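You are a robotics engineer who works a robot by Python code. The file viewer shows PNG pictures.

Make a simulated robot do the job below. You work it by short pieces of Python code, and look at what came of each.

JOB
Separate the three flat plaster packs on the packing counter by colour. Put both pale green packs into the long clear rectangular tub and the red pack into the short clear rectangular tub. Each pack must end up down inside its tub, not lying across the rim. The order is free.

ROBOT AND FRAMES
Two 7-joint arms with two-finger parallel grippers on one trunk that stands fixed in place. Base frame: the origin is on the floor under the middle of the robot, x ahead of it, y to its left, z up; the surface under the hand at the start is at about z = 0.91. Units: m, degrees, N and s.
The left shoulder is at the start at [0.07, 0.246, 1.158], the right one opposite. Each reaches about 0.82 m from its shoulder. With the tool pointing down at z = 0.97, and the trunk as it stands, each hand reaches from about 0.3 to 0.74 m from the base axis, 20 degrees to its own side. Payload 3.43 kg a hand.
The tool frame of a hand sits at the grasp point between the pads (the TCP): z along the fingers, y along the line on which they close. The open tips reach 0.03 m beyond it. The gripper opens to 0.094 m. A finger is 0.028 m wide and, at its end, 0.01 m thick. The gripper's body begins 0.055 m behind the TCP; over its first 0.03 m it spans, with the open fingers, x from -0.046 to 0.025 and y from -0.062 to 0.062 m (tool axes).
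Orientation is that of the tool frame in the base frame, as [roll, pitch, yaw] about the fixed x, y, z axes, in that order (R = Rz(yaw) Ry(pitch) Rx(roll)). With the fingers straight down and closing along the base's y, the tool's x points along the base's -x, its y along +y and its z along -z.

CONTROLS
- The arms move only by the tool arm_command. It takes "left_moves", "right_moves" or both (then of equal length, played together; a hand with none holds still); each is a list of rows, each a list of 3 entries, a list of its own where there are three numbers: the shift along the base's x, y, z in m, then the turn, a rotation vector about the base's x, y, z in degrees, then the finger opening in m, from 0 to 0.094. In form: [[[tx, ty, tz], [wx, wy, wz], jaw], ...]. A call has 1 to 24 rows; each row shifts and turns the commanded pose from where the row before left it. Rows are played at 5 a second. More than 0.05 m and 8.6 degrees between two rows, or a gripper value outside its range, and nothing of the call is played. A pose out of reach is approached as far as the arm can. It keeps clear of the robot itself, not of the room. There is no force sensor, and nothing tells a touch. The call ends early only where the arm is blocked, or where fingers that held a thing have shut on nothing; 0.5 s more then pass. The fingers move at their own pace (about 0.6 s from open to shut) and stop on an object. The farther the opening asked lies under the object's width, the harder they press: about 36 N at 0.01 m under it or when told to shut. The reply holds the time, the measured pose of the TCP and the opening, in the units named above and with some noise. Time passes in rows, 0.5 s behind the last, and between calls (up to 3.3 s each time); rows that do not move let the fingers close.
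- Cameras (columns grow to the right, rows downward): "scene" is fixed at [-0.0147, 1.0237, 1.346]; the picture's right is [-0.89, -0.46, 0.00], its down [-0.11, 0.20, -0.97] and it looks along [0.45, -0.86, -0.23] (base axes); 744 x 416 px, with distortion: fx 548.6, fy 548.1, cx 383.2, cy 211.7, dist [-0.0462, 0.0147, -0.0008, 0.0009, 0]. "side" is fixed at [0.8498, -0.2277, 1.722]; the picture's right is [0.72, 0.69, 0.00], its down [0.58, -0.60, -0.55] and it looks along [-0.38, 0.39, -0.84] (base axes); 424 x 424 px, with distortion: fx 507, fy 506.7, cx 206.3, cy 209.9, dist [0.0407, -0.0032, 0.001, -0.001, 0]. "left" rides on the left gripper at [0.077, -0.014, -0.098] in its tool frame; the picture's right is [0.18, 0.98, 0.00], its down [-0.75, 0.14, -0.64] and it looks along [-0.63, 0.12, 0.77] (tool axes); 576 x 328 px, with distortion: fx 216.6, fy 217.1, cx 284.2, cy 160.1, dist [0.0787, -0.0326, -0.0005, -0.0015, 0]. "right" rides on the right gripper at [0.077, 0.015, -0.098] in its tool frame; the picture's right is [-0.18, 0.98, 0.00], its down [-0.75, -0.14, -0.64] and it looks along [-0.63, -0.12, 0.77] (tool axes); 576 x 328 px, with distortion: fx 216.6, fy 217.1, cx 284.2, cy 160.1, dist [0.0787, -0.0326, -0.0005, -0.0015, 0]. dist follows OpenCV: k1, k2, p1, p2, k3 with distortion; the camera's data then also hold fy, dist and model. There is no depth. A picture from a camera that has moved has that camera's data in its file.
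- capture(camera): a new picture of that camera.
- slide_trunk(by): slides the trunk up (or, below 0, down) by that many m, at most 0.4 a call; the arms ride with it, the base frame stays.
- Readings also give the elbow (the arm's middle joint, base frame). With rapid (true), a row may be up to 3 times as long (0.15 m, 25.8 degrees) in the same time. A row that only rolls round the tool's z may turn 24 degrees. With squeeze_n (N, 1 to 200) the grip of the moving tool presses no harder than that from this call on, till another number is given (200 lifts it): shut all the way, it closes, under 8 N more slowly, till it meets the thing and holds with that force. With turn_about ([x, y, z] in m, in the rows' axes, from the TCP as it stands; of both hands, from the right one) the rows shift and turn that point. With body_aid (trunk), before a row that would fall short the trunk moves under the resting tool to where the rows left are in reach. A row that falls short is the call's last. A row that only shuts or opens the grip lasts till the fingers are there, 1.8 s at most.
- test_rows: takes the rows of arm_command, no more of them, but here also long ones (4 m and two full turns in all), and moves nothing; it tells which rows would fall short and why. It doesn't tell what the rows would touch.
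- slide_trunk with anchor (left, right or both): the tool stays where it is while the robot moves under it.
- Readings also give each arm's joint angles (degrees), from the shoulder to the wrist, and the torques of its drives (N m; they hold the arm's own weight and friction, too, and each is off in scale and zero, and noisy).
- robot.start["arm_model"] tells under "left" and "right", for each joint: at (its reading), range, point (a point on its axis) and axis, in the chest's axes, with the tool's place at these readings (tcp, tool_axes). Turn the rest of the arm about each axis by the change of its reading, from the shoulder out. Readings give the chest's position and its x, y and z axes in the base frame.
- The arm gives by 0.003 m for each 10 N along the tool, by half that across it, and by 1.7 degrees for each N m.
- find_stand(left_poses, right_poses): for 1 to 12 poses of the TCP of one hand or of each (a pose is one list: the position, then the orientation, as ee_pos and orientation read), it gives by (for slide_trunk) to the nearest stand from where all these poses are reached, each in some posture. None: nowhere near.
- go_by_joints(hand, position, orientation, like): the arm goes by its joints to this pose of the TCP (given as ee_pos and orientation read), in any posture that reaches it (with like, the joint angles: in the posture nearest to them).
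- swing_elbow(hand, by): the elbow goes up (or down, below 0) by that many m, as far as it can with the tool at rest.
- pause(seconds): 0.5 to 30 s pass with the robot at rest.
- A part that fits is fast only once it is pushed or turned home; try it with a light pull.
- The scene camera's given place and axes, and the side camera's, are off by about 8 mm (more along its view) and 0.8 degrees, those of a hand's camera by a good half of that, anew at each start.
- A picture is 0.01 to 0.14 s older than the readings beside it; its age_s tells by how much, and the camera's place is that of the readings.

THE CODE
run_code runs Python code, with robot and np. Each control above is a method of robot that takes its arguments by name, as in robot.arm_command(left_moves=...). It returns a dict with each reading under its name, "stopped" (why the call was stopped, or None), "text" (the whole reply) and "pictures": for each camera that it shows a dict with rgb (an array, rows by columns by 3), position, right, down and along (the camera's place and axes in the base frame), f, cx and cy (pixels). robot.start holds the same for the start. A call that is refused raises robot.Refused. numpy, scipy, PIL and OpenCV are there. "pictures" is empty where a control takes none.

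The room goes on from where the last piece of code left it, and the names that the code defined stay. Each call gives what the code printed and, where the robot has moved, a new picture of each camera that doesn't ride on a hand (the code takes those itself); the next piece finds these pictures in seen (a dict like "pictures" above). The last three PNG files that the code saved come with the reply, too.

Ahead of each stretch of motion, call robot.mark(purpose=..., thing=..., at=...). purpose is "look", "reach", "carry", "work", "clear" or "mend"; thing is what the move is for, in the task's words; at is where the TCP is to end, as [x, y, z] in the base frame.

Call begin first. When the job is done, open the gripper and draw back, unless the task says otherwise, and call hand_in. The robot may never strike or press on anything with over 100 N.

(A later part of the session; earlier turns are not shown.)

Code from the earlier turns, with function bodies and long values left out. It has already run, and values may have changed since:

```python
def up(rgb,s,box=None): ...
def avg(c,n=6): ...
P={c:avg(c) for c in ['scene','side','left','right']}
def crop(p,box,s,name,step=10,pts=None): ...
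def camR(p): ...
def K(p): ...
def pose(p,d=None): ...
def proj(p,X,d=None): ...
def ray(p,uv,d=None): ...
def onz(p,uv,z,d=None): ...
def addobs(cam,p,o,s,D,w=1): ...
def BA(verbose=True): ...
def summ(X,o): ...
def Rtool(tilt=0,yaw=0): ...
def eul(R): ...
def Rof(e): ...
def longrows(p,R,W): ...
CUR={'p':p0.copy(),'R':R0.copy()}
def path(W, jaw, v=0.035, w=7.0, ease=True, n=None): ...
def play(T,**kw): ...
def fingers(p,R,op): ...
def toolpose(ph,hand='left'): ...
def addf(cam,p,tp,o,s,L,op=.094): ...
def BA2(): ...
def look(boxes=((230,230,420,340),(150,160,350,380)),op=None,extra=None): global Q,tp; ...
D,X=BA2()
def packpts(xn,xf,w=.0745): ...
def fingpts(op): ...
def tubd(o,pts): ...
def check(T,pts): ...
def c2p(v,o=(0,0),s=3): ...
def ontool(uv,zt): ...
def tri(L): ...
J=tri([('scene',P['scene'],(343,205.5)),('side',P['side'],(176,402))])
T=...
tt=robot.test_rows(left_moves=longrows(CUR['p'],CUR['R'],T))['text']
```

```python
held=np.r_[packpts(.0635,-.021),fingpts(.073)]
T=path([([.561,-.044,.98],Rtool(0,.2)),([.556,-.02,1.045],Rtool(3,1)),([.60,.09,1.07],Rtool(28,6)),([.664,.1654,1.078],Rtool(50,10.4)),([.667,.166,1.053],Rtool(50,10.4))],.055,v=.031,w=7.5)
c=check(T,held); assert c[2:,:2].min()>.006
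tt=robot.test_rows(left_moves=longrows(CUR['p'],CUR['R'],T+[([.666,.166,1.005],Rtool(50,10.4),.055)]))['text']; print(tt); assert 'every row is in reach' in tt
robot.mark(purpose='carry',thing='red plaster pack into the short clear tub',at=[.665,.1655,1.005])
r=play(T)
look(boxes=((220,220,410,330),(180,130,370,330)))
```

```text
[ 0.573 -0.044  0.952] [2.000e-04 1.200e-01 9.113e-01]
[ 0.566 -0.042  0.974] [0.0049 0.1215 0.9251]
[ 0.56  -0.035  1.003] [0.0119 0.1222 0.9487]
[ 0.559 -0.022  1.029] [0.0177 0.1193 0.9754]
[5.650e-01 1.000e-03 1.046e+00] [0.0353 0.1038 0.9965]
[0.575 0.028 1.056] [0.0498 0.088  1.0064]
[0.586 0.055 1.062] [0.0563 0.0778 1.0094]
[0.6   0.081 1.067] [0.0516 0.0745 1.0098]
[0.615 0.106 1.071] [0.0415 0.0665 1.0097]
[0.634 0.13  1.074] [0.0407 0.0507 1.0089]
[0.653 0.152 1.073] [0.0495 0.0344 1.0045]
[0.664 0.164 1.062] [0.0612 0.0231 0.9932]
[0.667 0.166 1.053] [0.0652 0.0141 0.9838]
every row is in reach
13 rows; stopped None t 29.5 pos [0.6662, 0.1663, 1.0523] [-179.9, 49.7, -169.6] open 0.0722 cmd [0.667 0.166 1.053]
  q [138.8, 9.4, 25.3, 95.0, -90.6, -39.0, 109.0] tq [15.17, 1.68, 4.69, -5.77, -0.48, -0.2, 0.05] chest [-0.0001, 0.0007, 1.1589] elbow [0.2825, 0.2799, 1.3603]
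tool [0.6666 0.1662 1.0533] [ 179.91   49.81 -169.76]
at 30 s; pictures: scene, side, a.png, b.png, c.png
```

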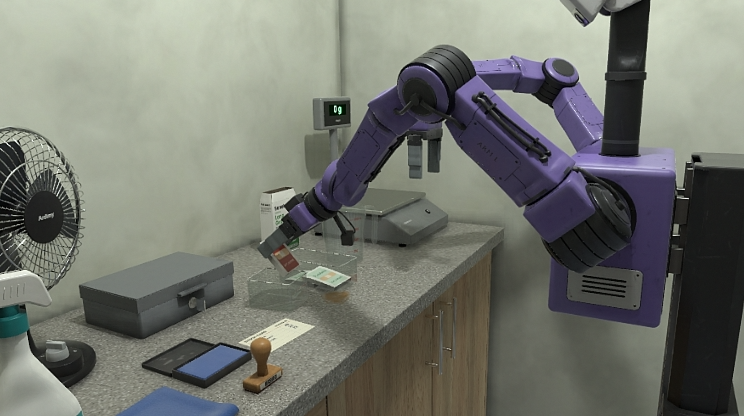

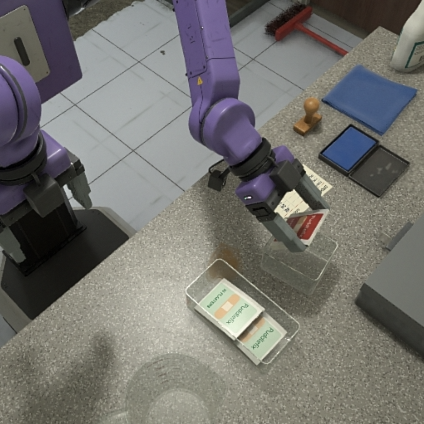

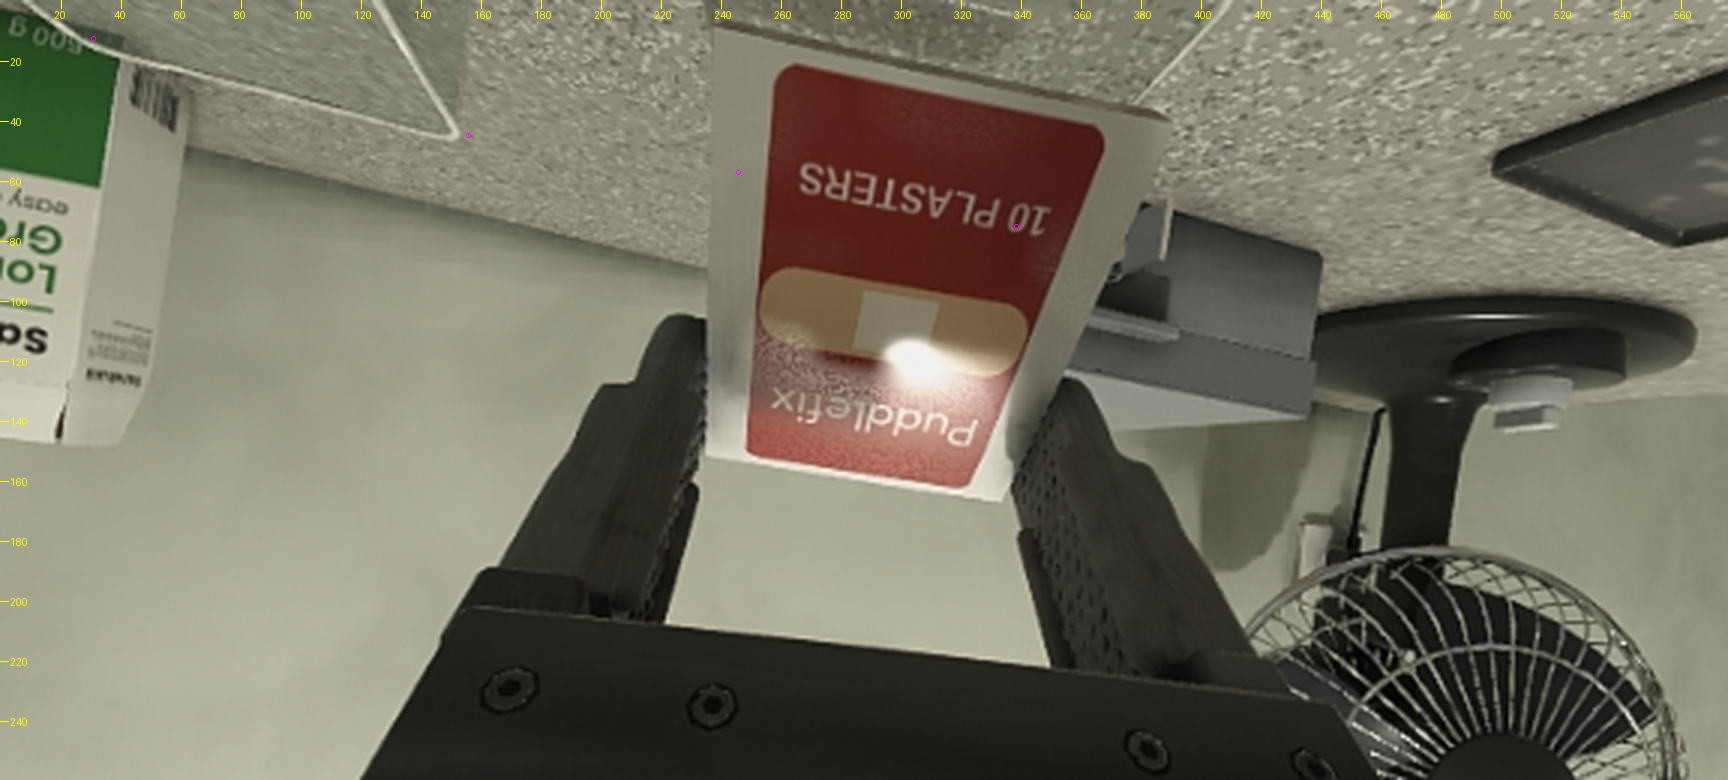

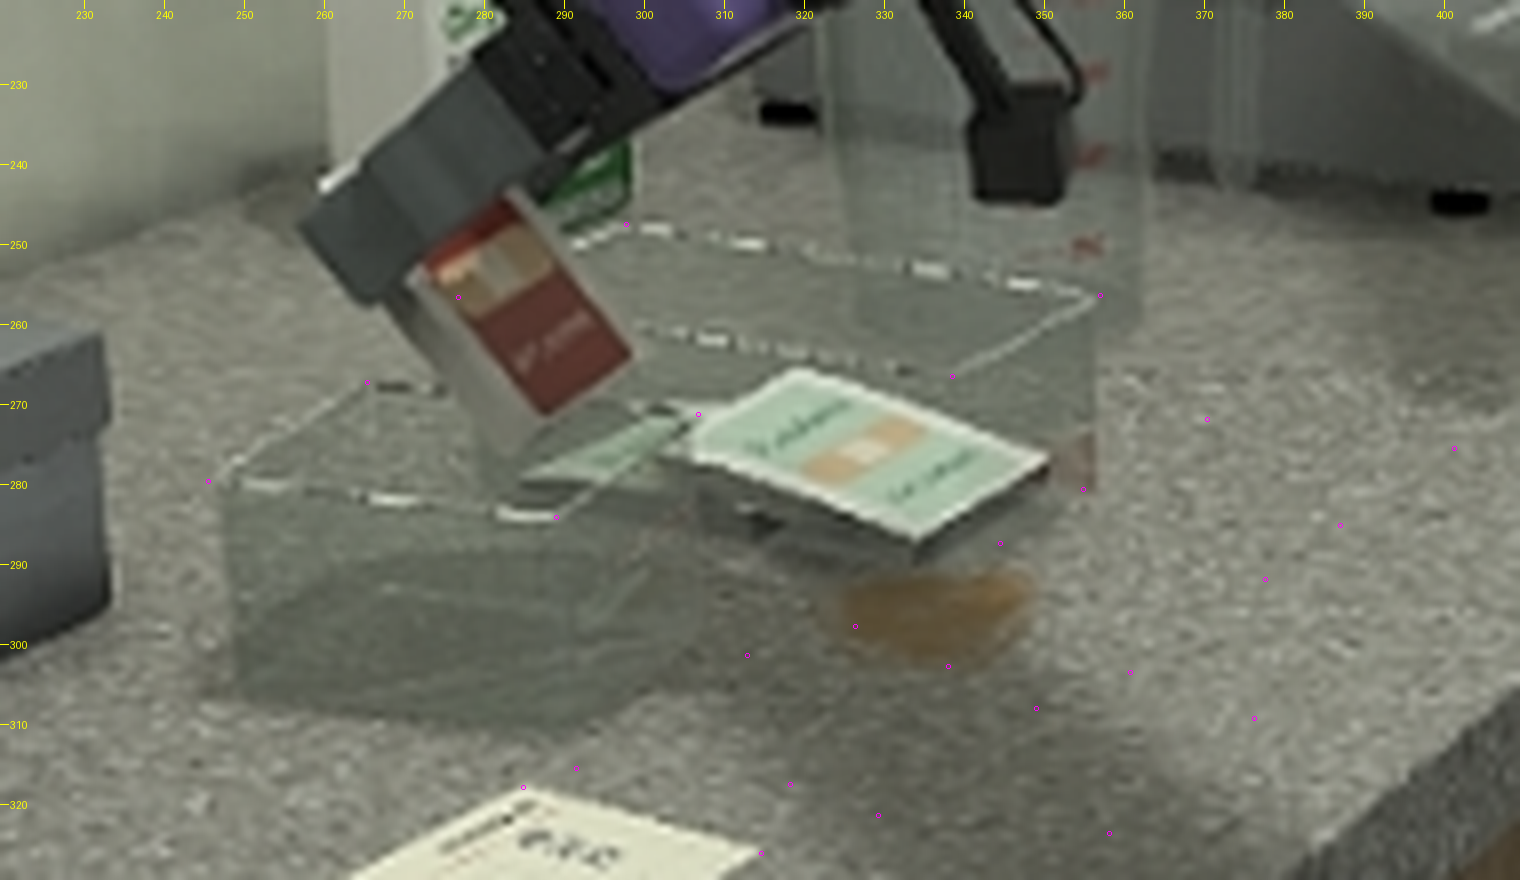

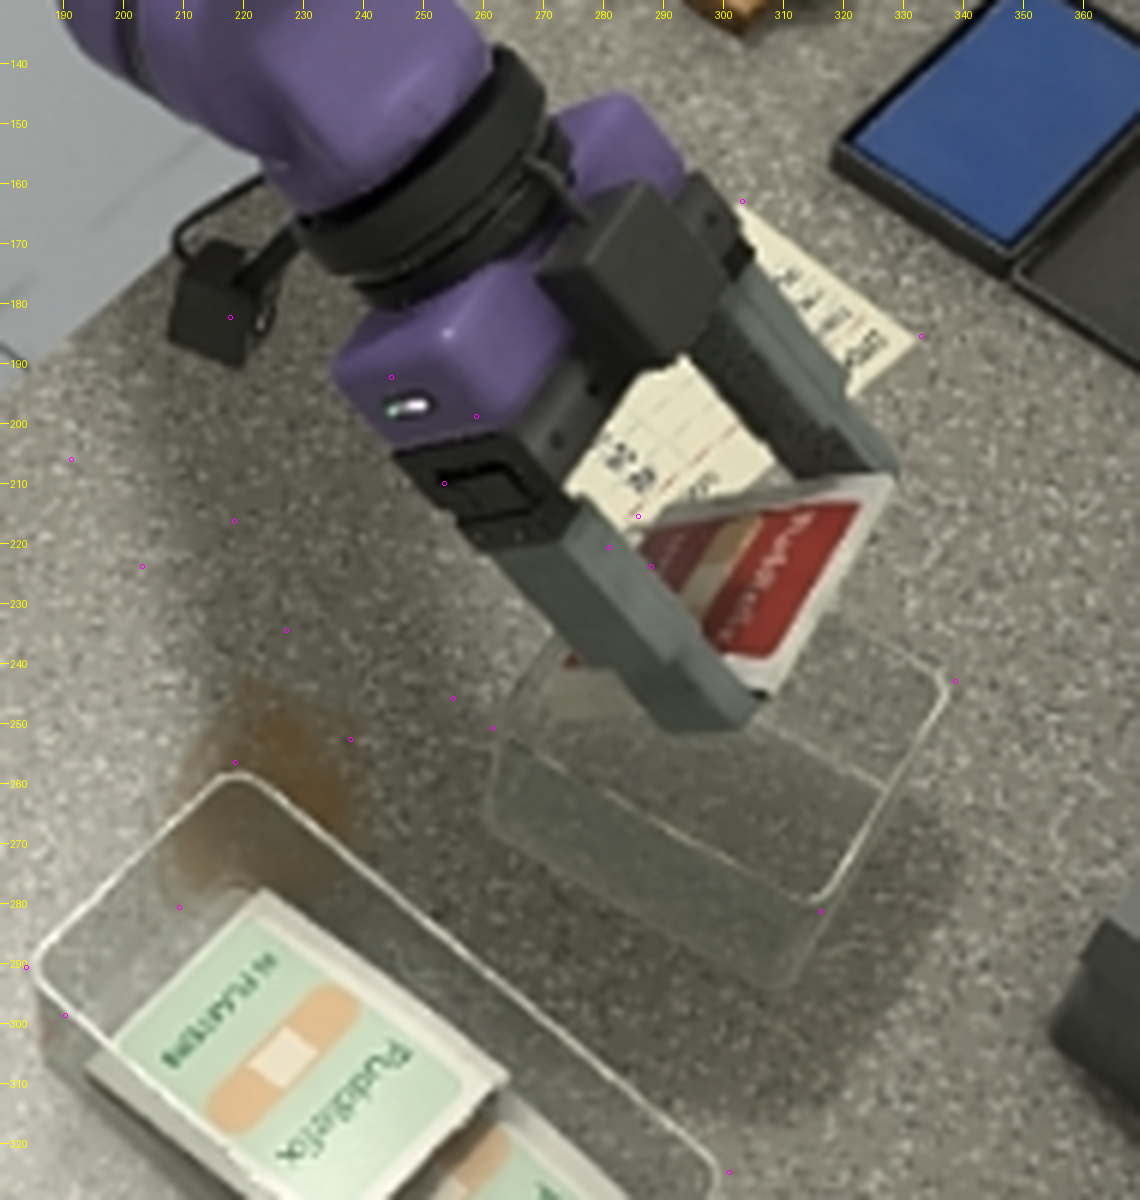

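```python
cS=np.mean([X['S'+k] for k in ['nr','nl','fr','fl']],0); u=np.array([np.cos(np.radians(10.4)),np.sin(np.radians(10.4)),0]); vv=np.cross([0,0,1],u)
loc=lambda p:np.round([(p-cS)@u,(p-cS)@vv,p[2]],4)
for v in [(1230,2),(1150,88)]: print('rim',loc(onz(Q['left'],c2p(v),.9703,D['left'])))
pk=[loc(ontool(c2p(v),.023)) for v in [(714,26),(1176,122)]]; print('pack',pk)
assert abs(pk[0][1]+pk[1][1])/2<.002 and min(pk[0][0],pk[1][0])>-.045
r=play(path([([.6658,.1659,1.005],Rtool(50,10.5))],.055,v=.018))
look(boxes=((220,220,410,330),(180,130,370,330)))
```

```text
rim [-0.0418  0.0421  0.9703]
rim [-0.0193  0.0423  0.9703]
pack [array([-0.0399, -0.0368,  0.9896]), array([-0.0402,  0.0371,  0.9891])]
5 rows; stopped None t 31.0 pos [0.6664, 0.1663, 1.0049] [179.8, 49.8, -169.9] open 0.0722 cmd [0.6658 0.1659 1.005 ]
  q [133.9, 7.2, 23.2, 95.1, -100.6, -37.7, 119.8] tq [15.26, 1.65, 4.44, -5.51, -0.47, -0.31, 0.06] chest [-0.0001, 0.0009, 1.1589] elbow [0.2965, 0.2729, 1.3368]
tool [0.6661 0.1666 1.006 ] [ 179.86   49.9  -169.78]
at 31 s; pictures: scene, side, a.png, b.png, c.png
```

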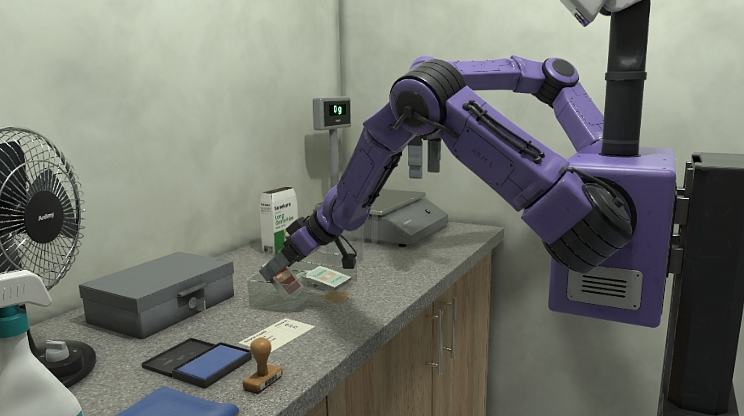

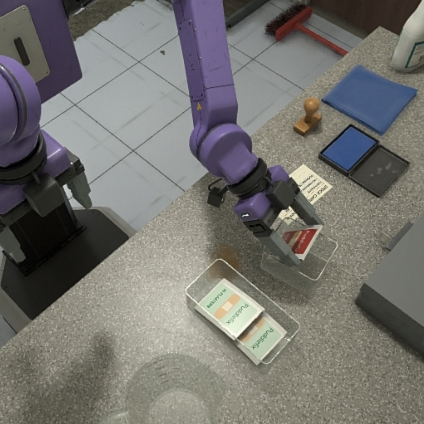

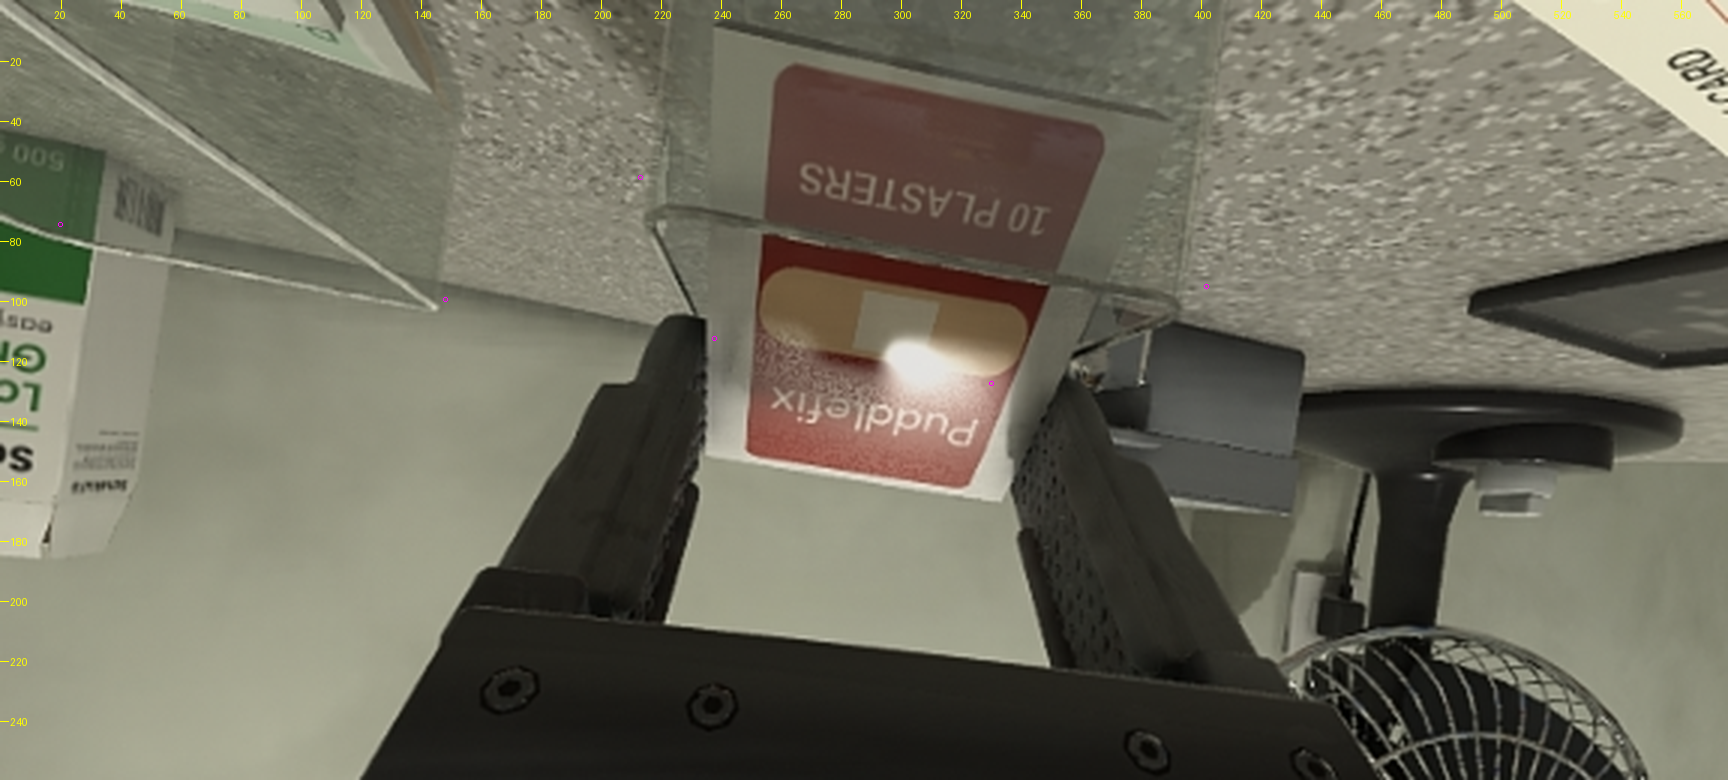

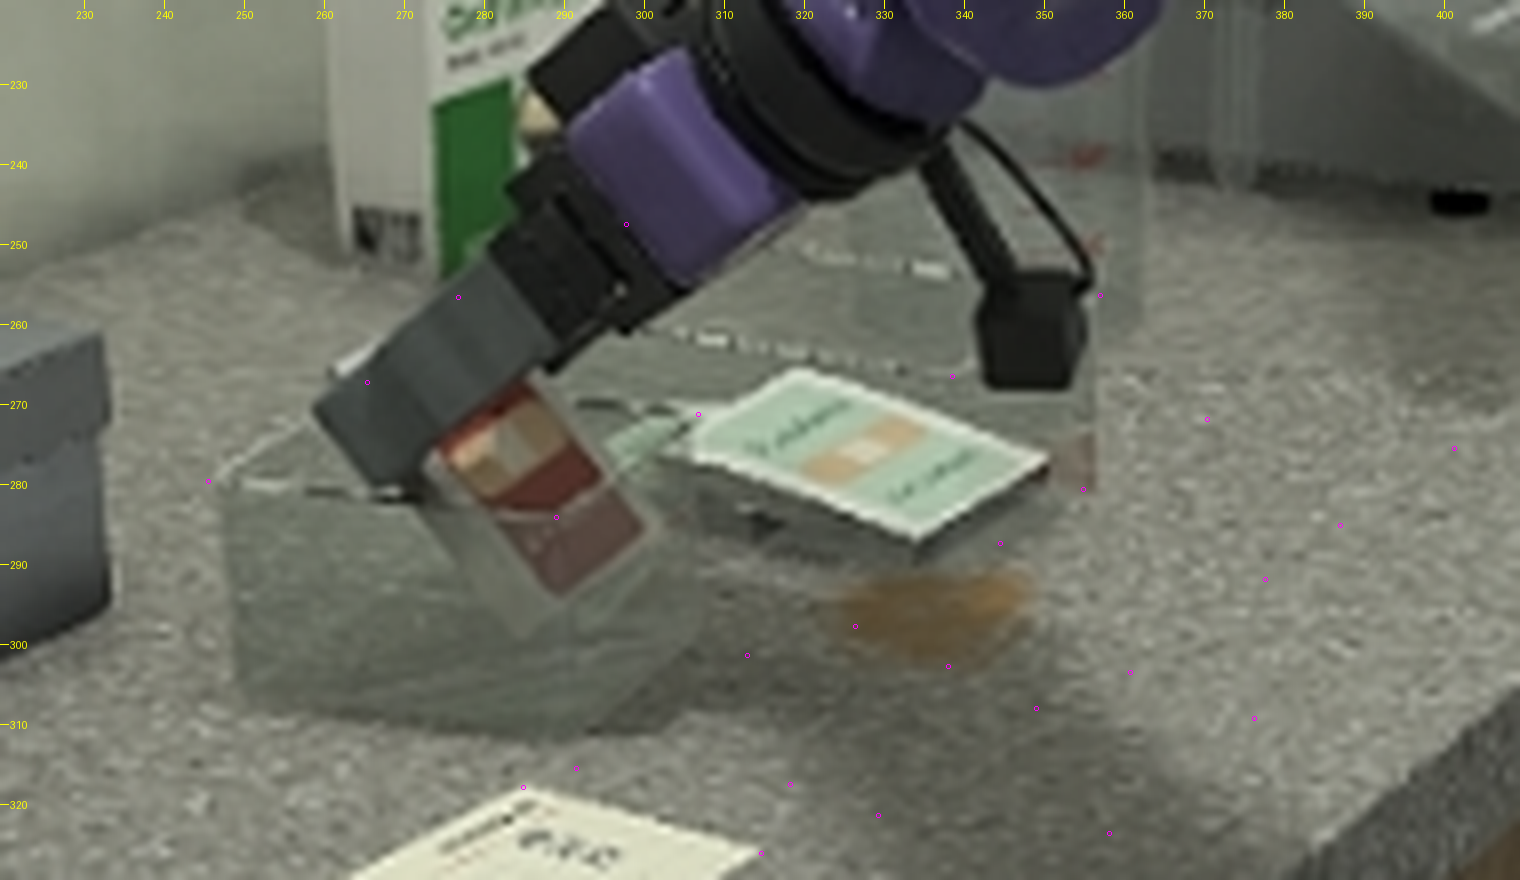

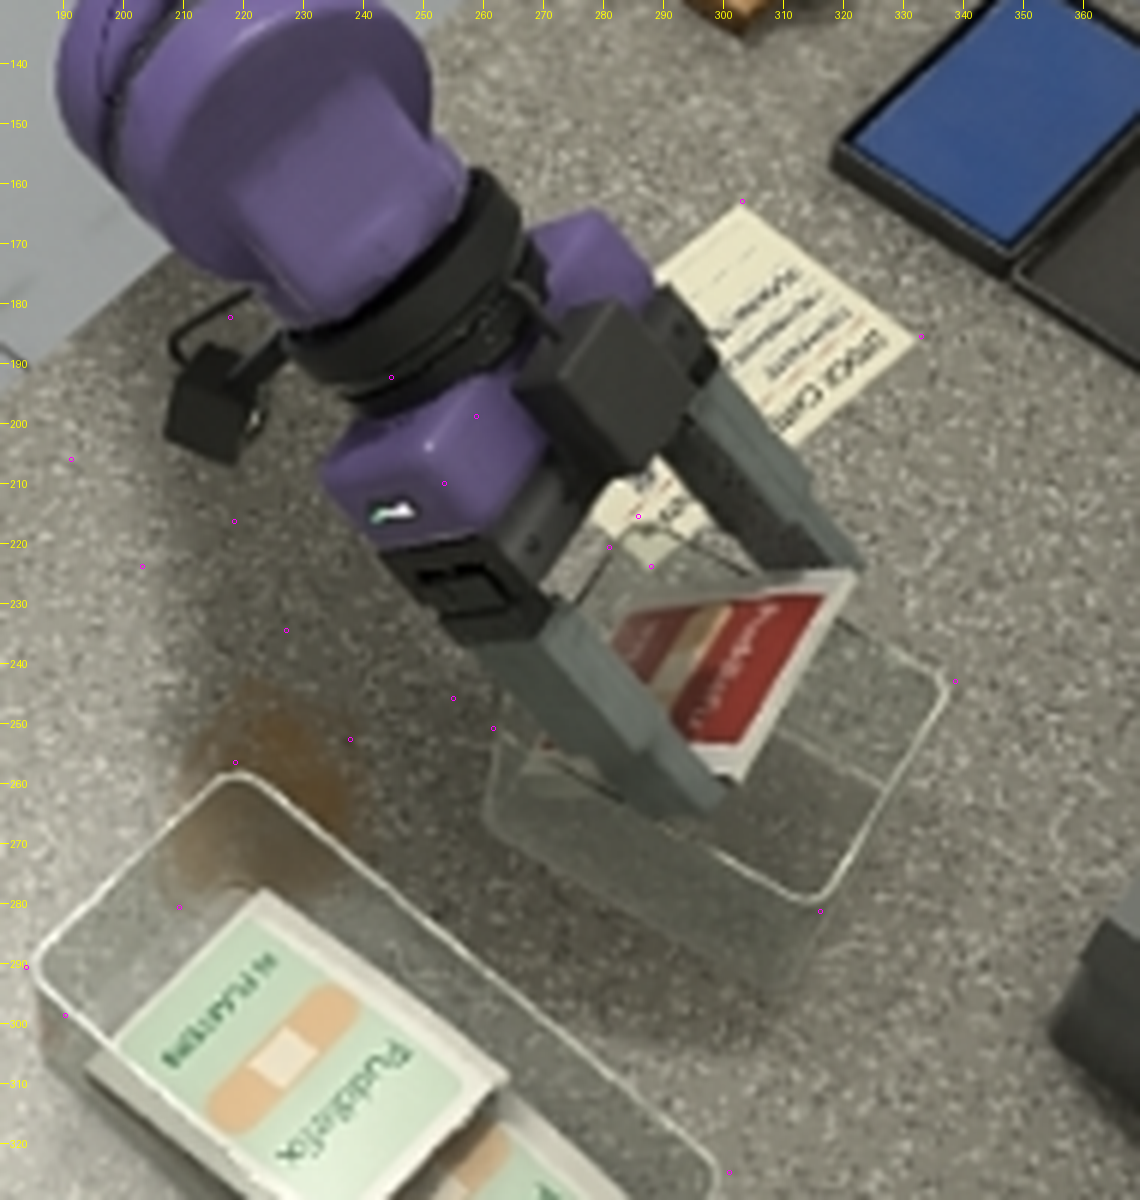

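```python
robot.mark(purpose='clear',thing='red plaster pack',at=[.666,.166,1.005])
r=play([(CUR['p'],CUR['R'],.094)])
look(boxes=((220,220,410,330),(180,130,370,330)))
```

```text
1 rows; stopped None t 31.6 pos [0.6666, 0.1664, 1.0047] [179.8, 49.7, -169.9] open 0.0942 cmd [0.6658 0.1659 1.005 ]
  q [133.8, 7.2, 23.2, 95.0, -100.6, -37.6, 119.8] tq [15.42, 1.71, 4.95, -5.1, -0.33, -0.37, -0.02] chest [-0.0001, 0.0009, 1.1589] elbow [0.2965, 0.2729, 1.3368]
tool [0.6664 0.1667 1.0058] [ 179.86   49.9  -169.78]
at 32 s; pictures: scene, side, a.png, b.png, c.png
```

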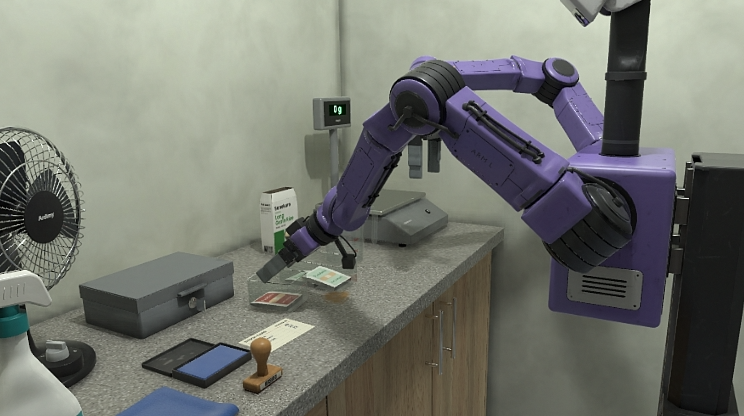

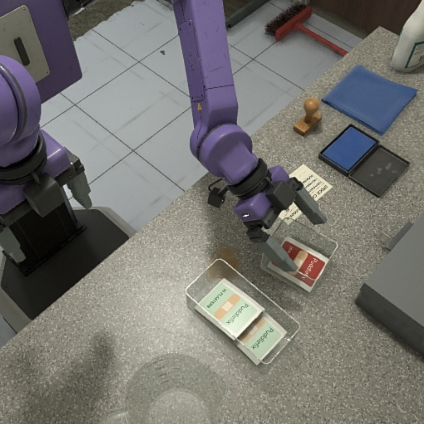

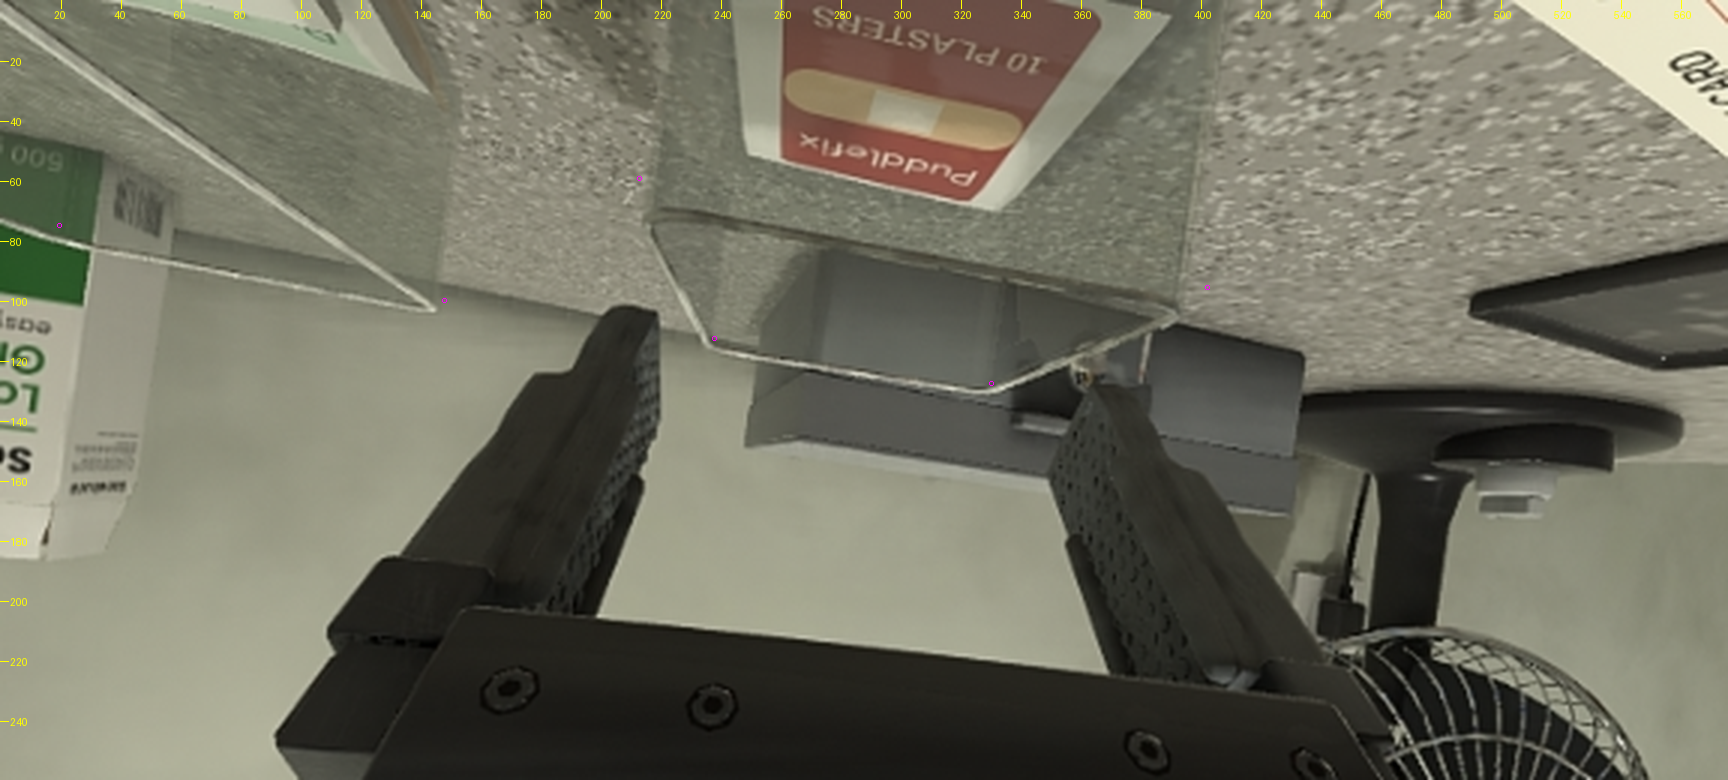

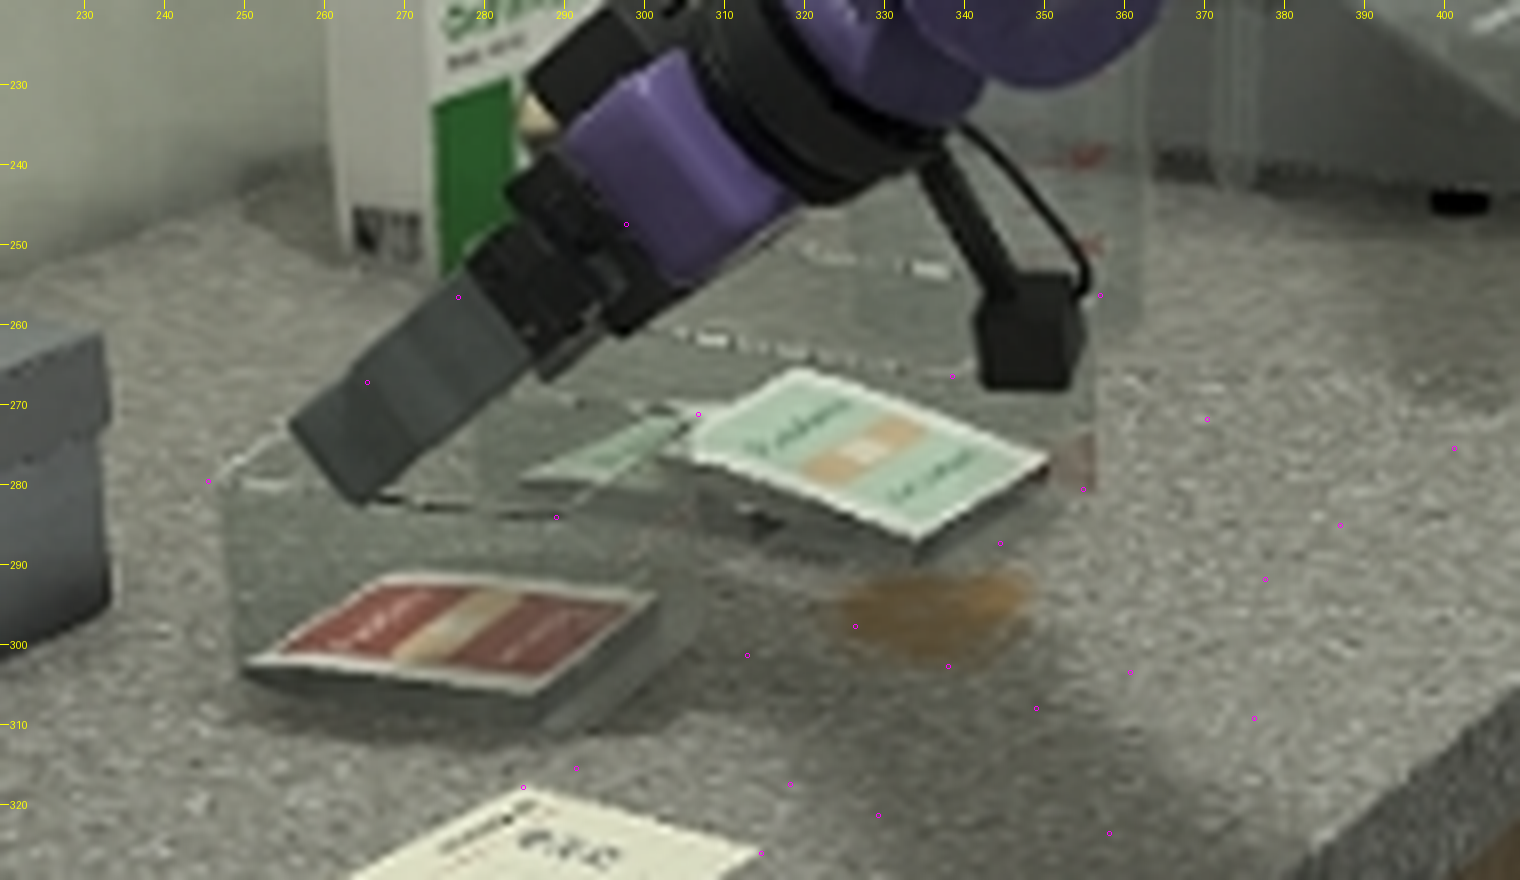

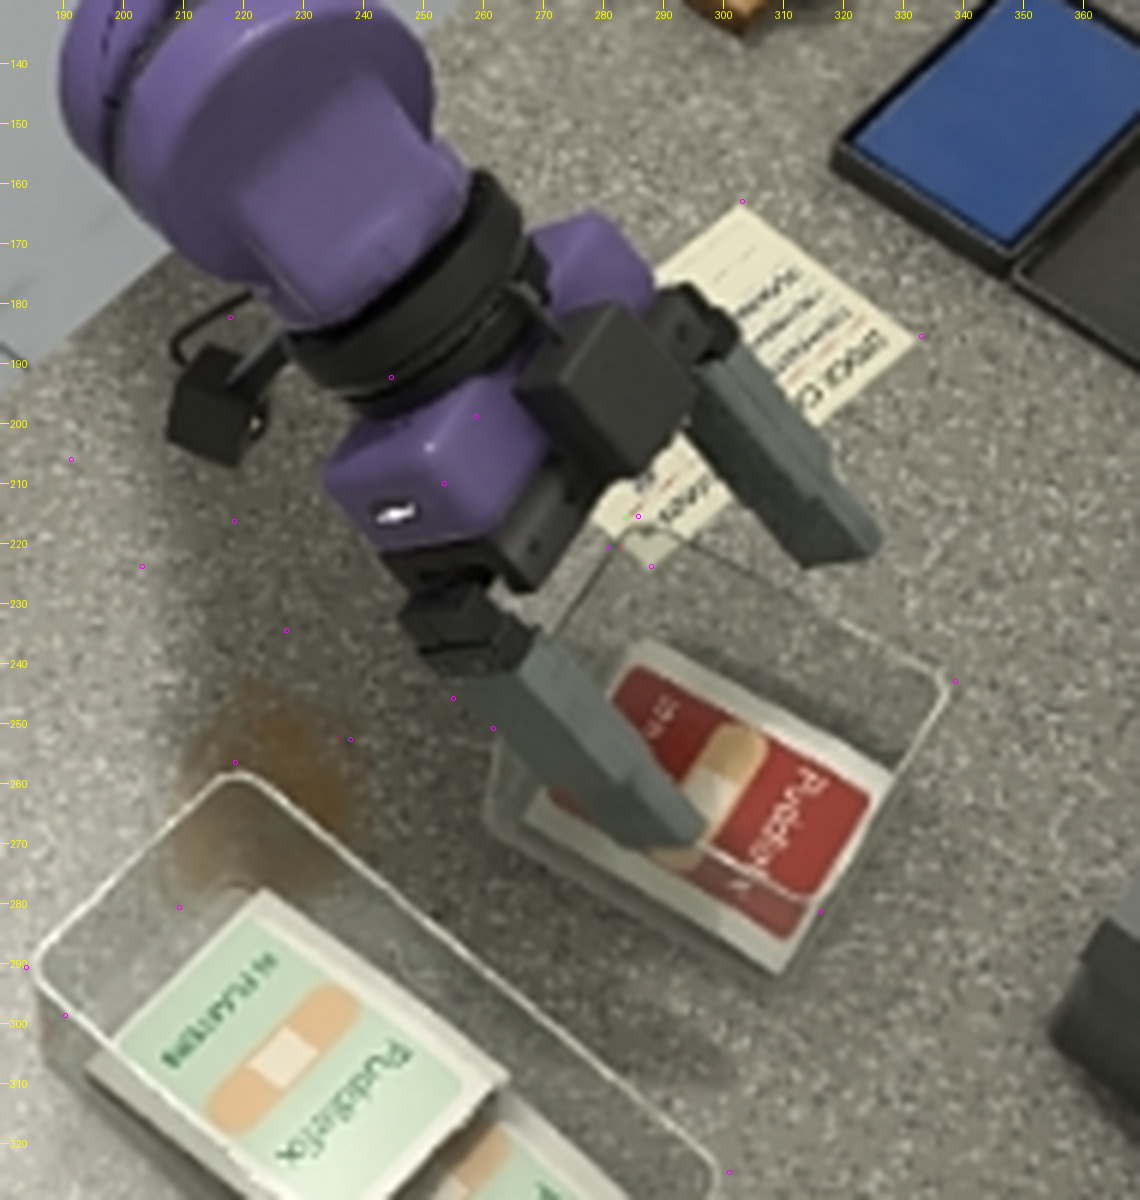

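```python
T=path([([.645,.168,1.06],Rtool(46,9)),([.56,.21,1.14],Rtool(25,4))],.094,v=.036,w=7.5)
tt=robot.test_rows(left_moves=longrows(CUR['p'],CUR['R'],T))['text']; print(tt); assert 'every row is in reach' in tt
robot.mark(purpose='clear',thing='short clear rectangular tub',at=[.56,.21,1.14])
r=play(T)
Q={c:avg(c,4) for c in ['scene','side']}
crop(Q['scene'],(220,220,410,330),7,'b.png'); crop(Q['side'],(150,150,370,390),5,'c.png')
```

```text
every row is in reach
7 rows; stopped None t 33.7 pos [0.5591, 0.2088, 1.1401] [179.9, 25.0, -176.0] open 0.0942 cmd [0.56 0.21 1.14]
  q [154.1, 31.9, 34.1, 102.4, -42.1, -67.1, 67.0] tq [12.57, -1.01, 7.65, -5.31, -0.26, 0.0, -0.01] chest [-0.0001, 0.0009, 1.1585] elbow [0.2037, 0.3844, 1.3754]
at 34 s; pictures: scene, side, b.png, c.png
```

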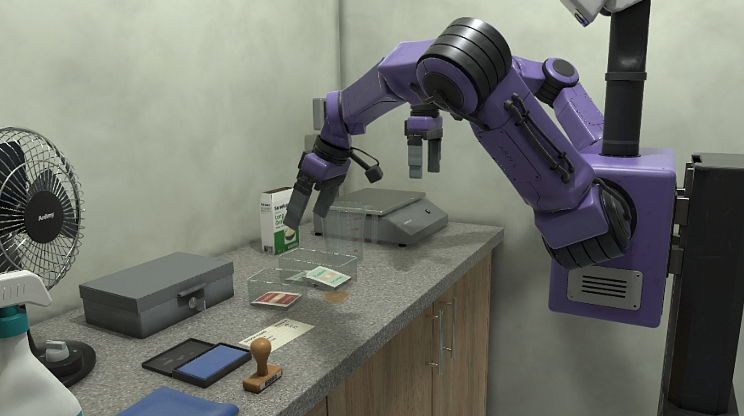

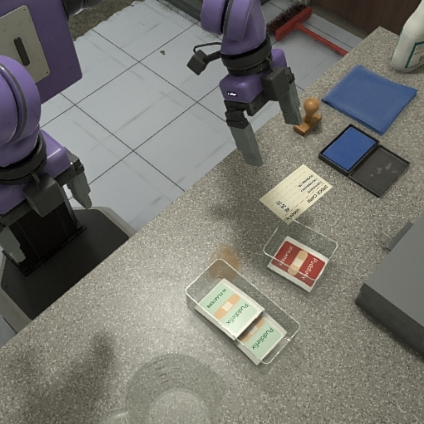

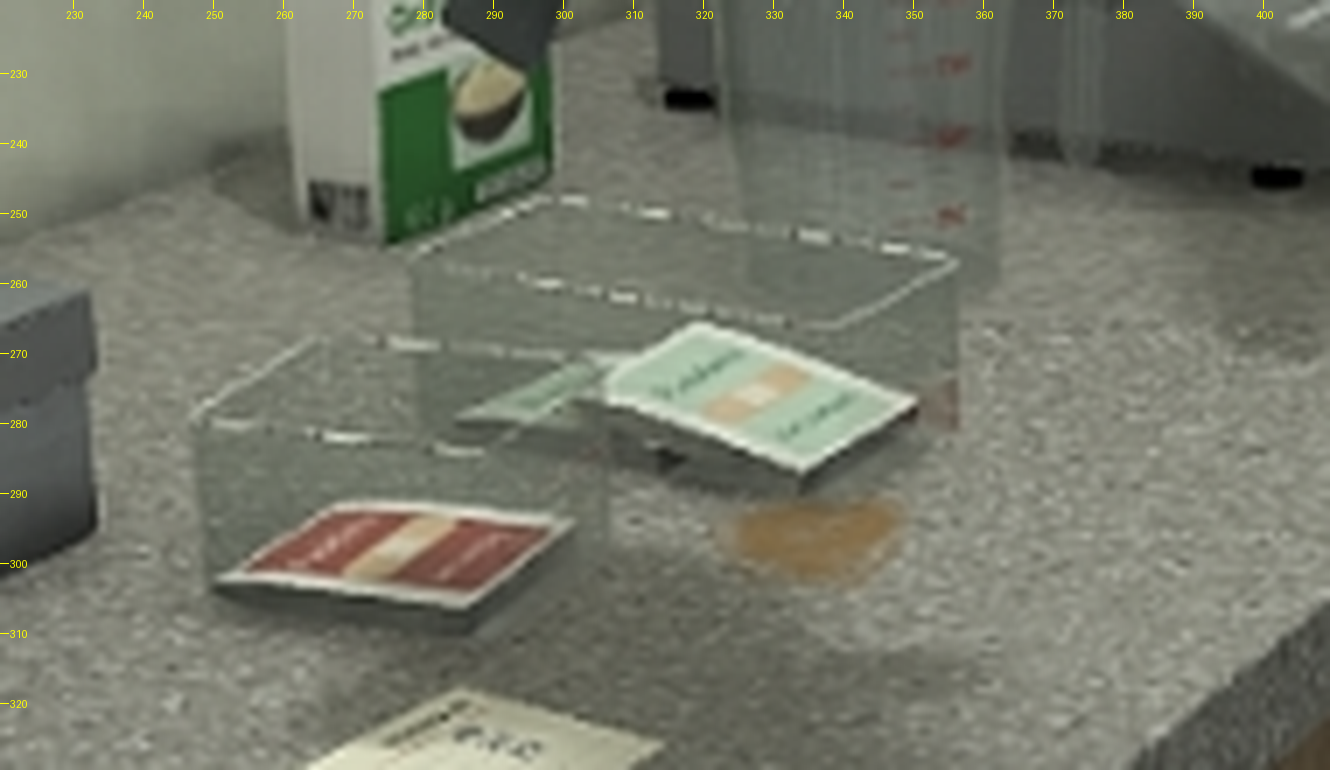

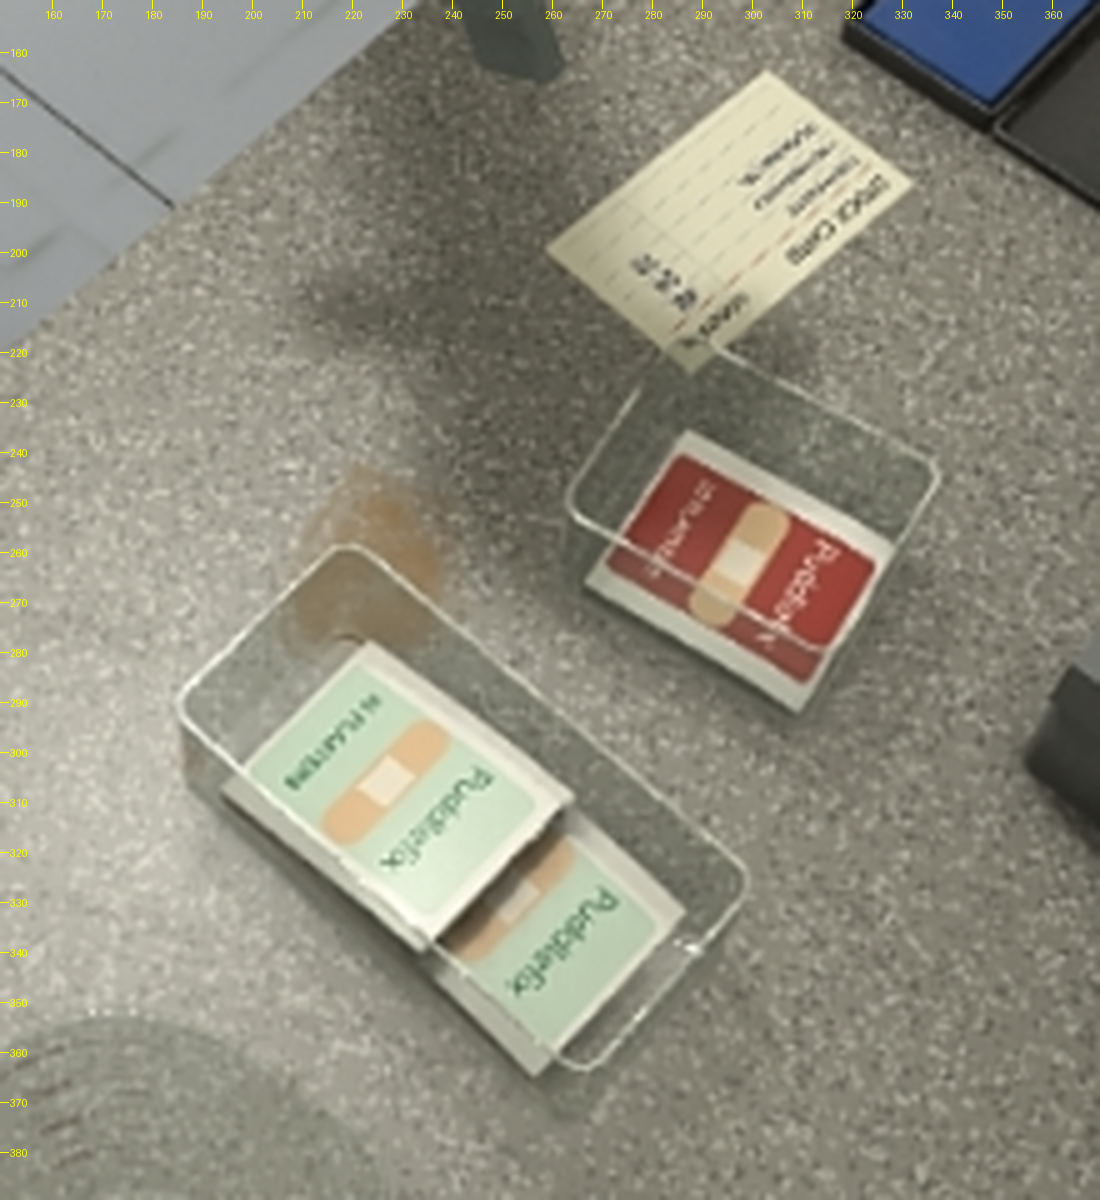

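Request:
hand_in()

```text
Handed in.
```

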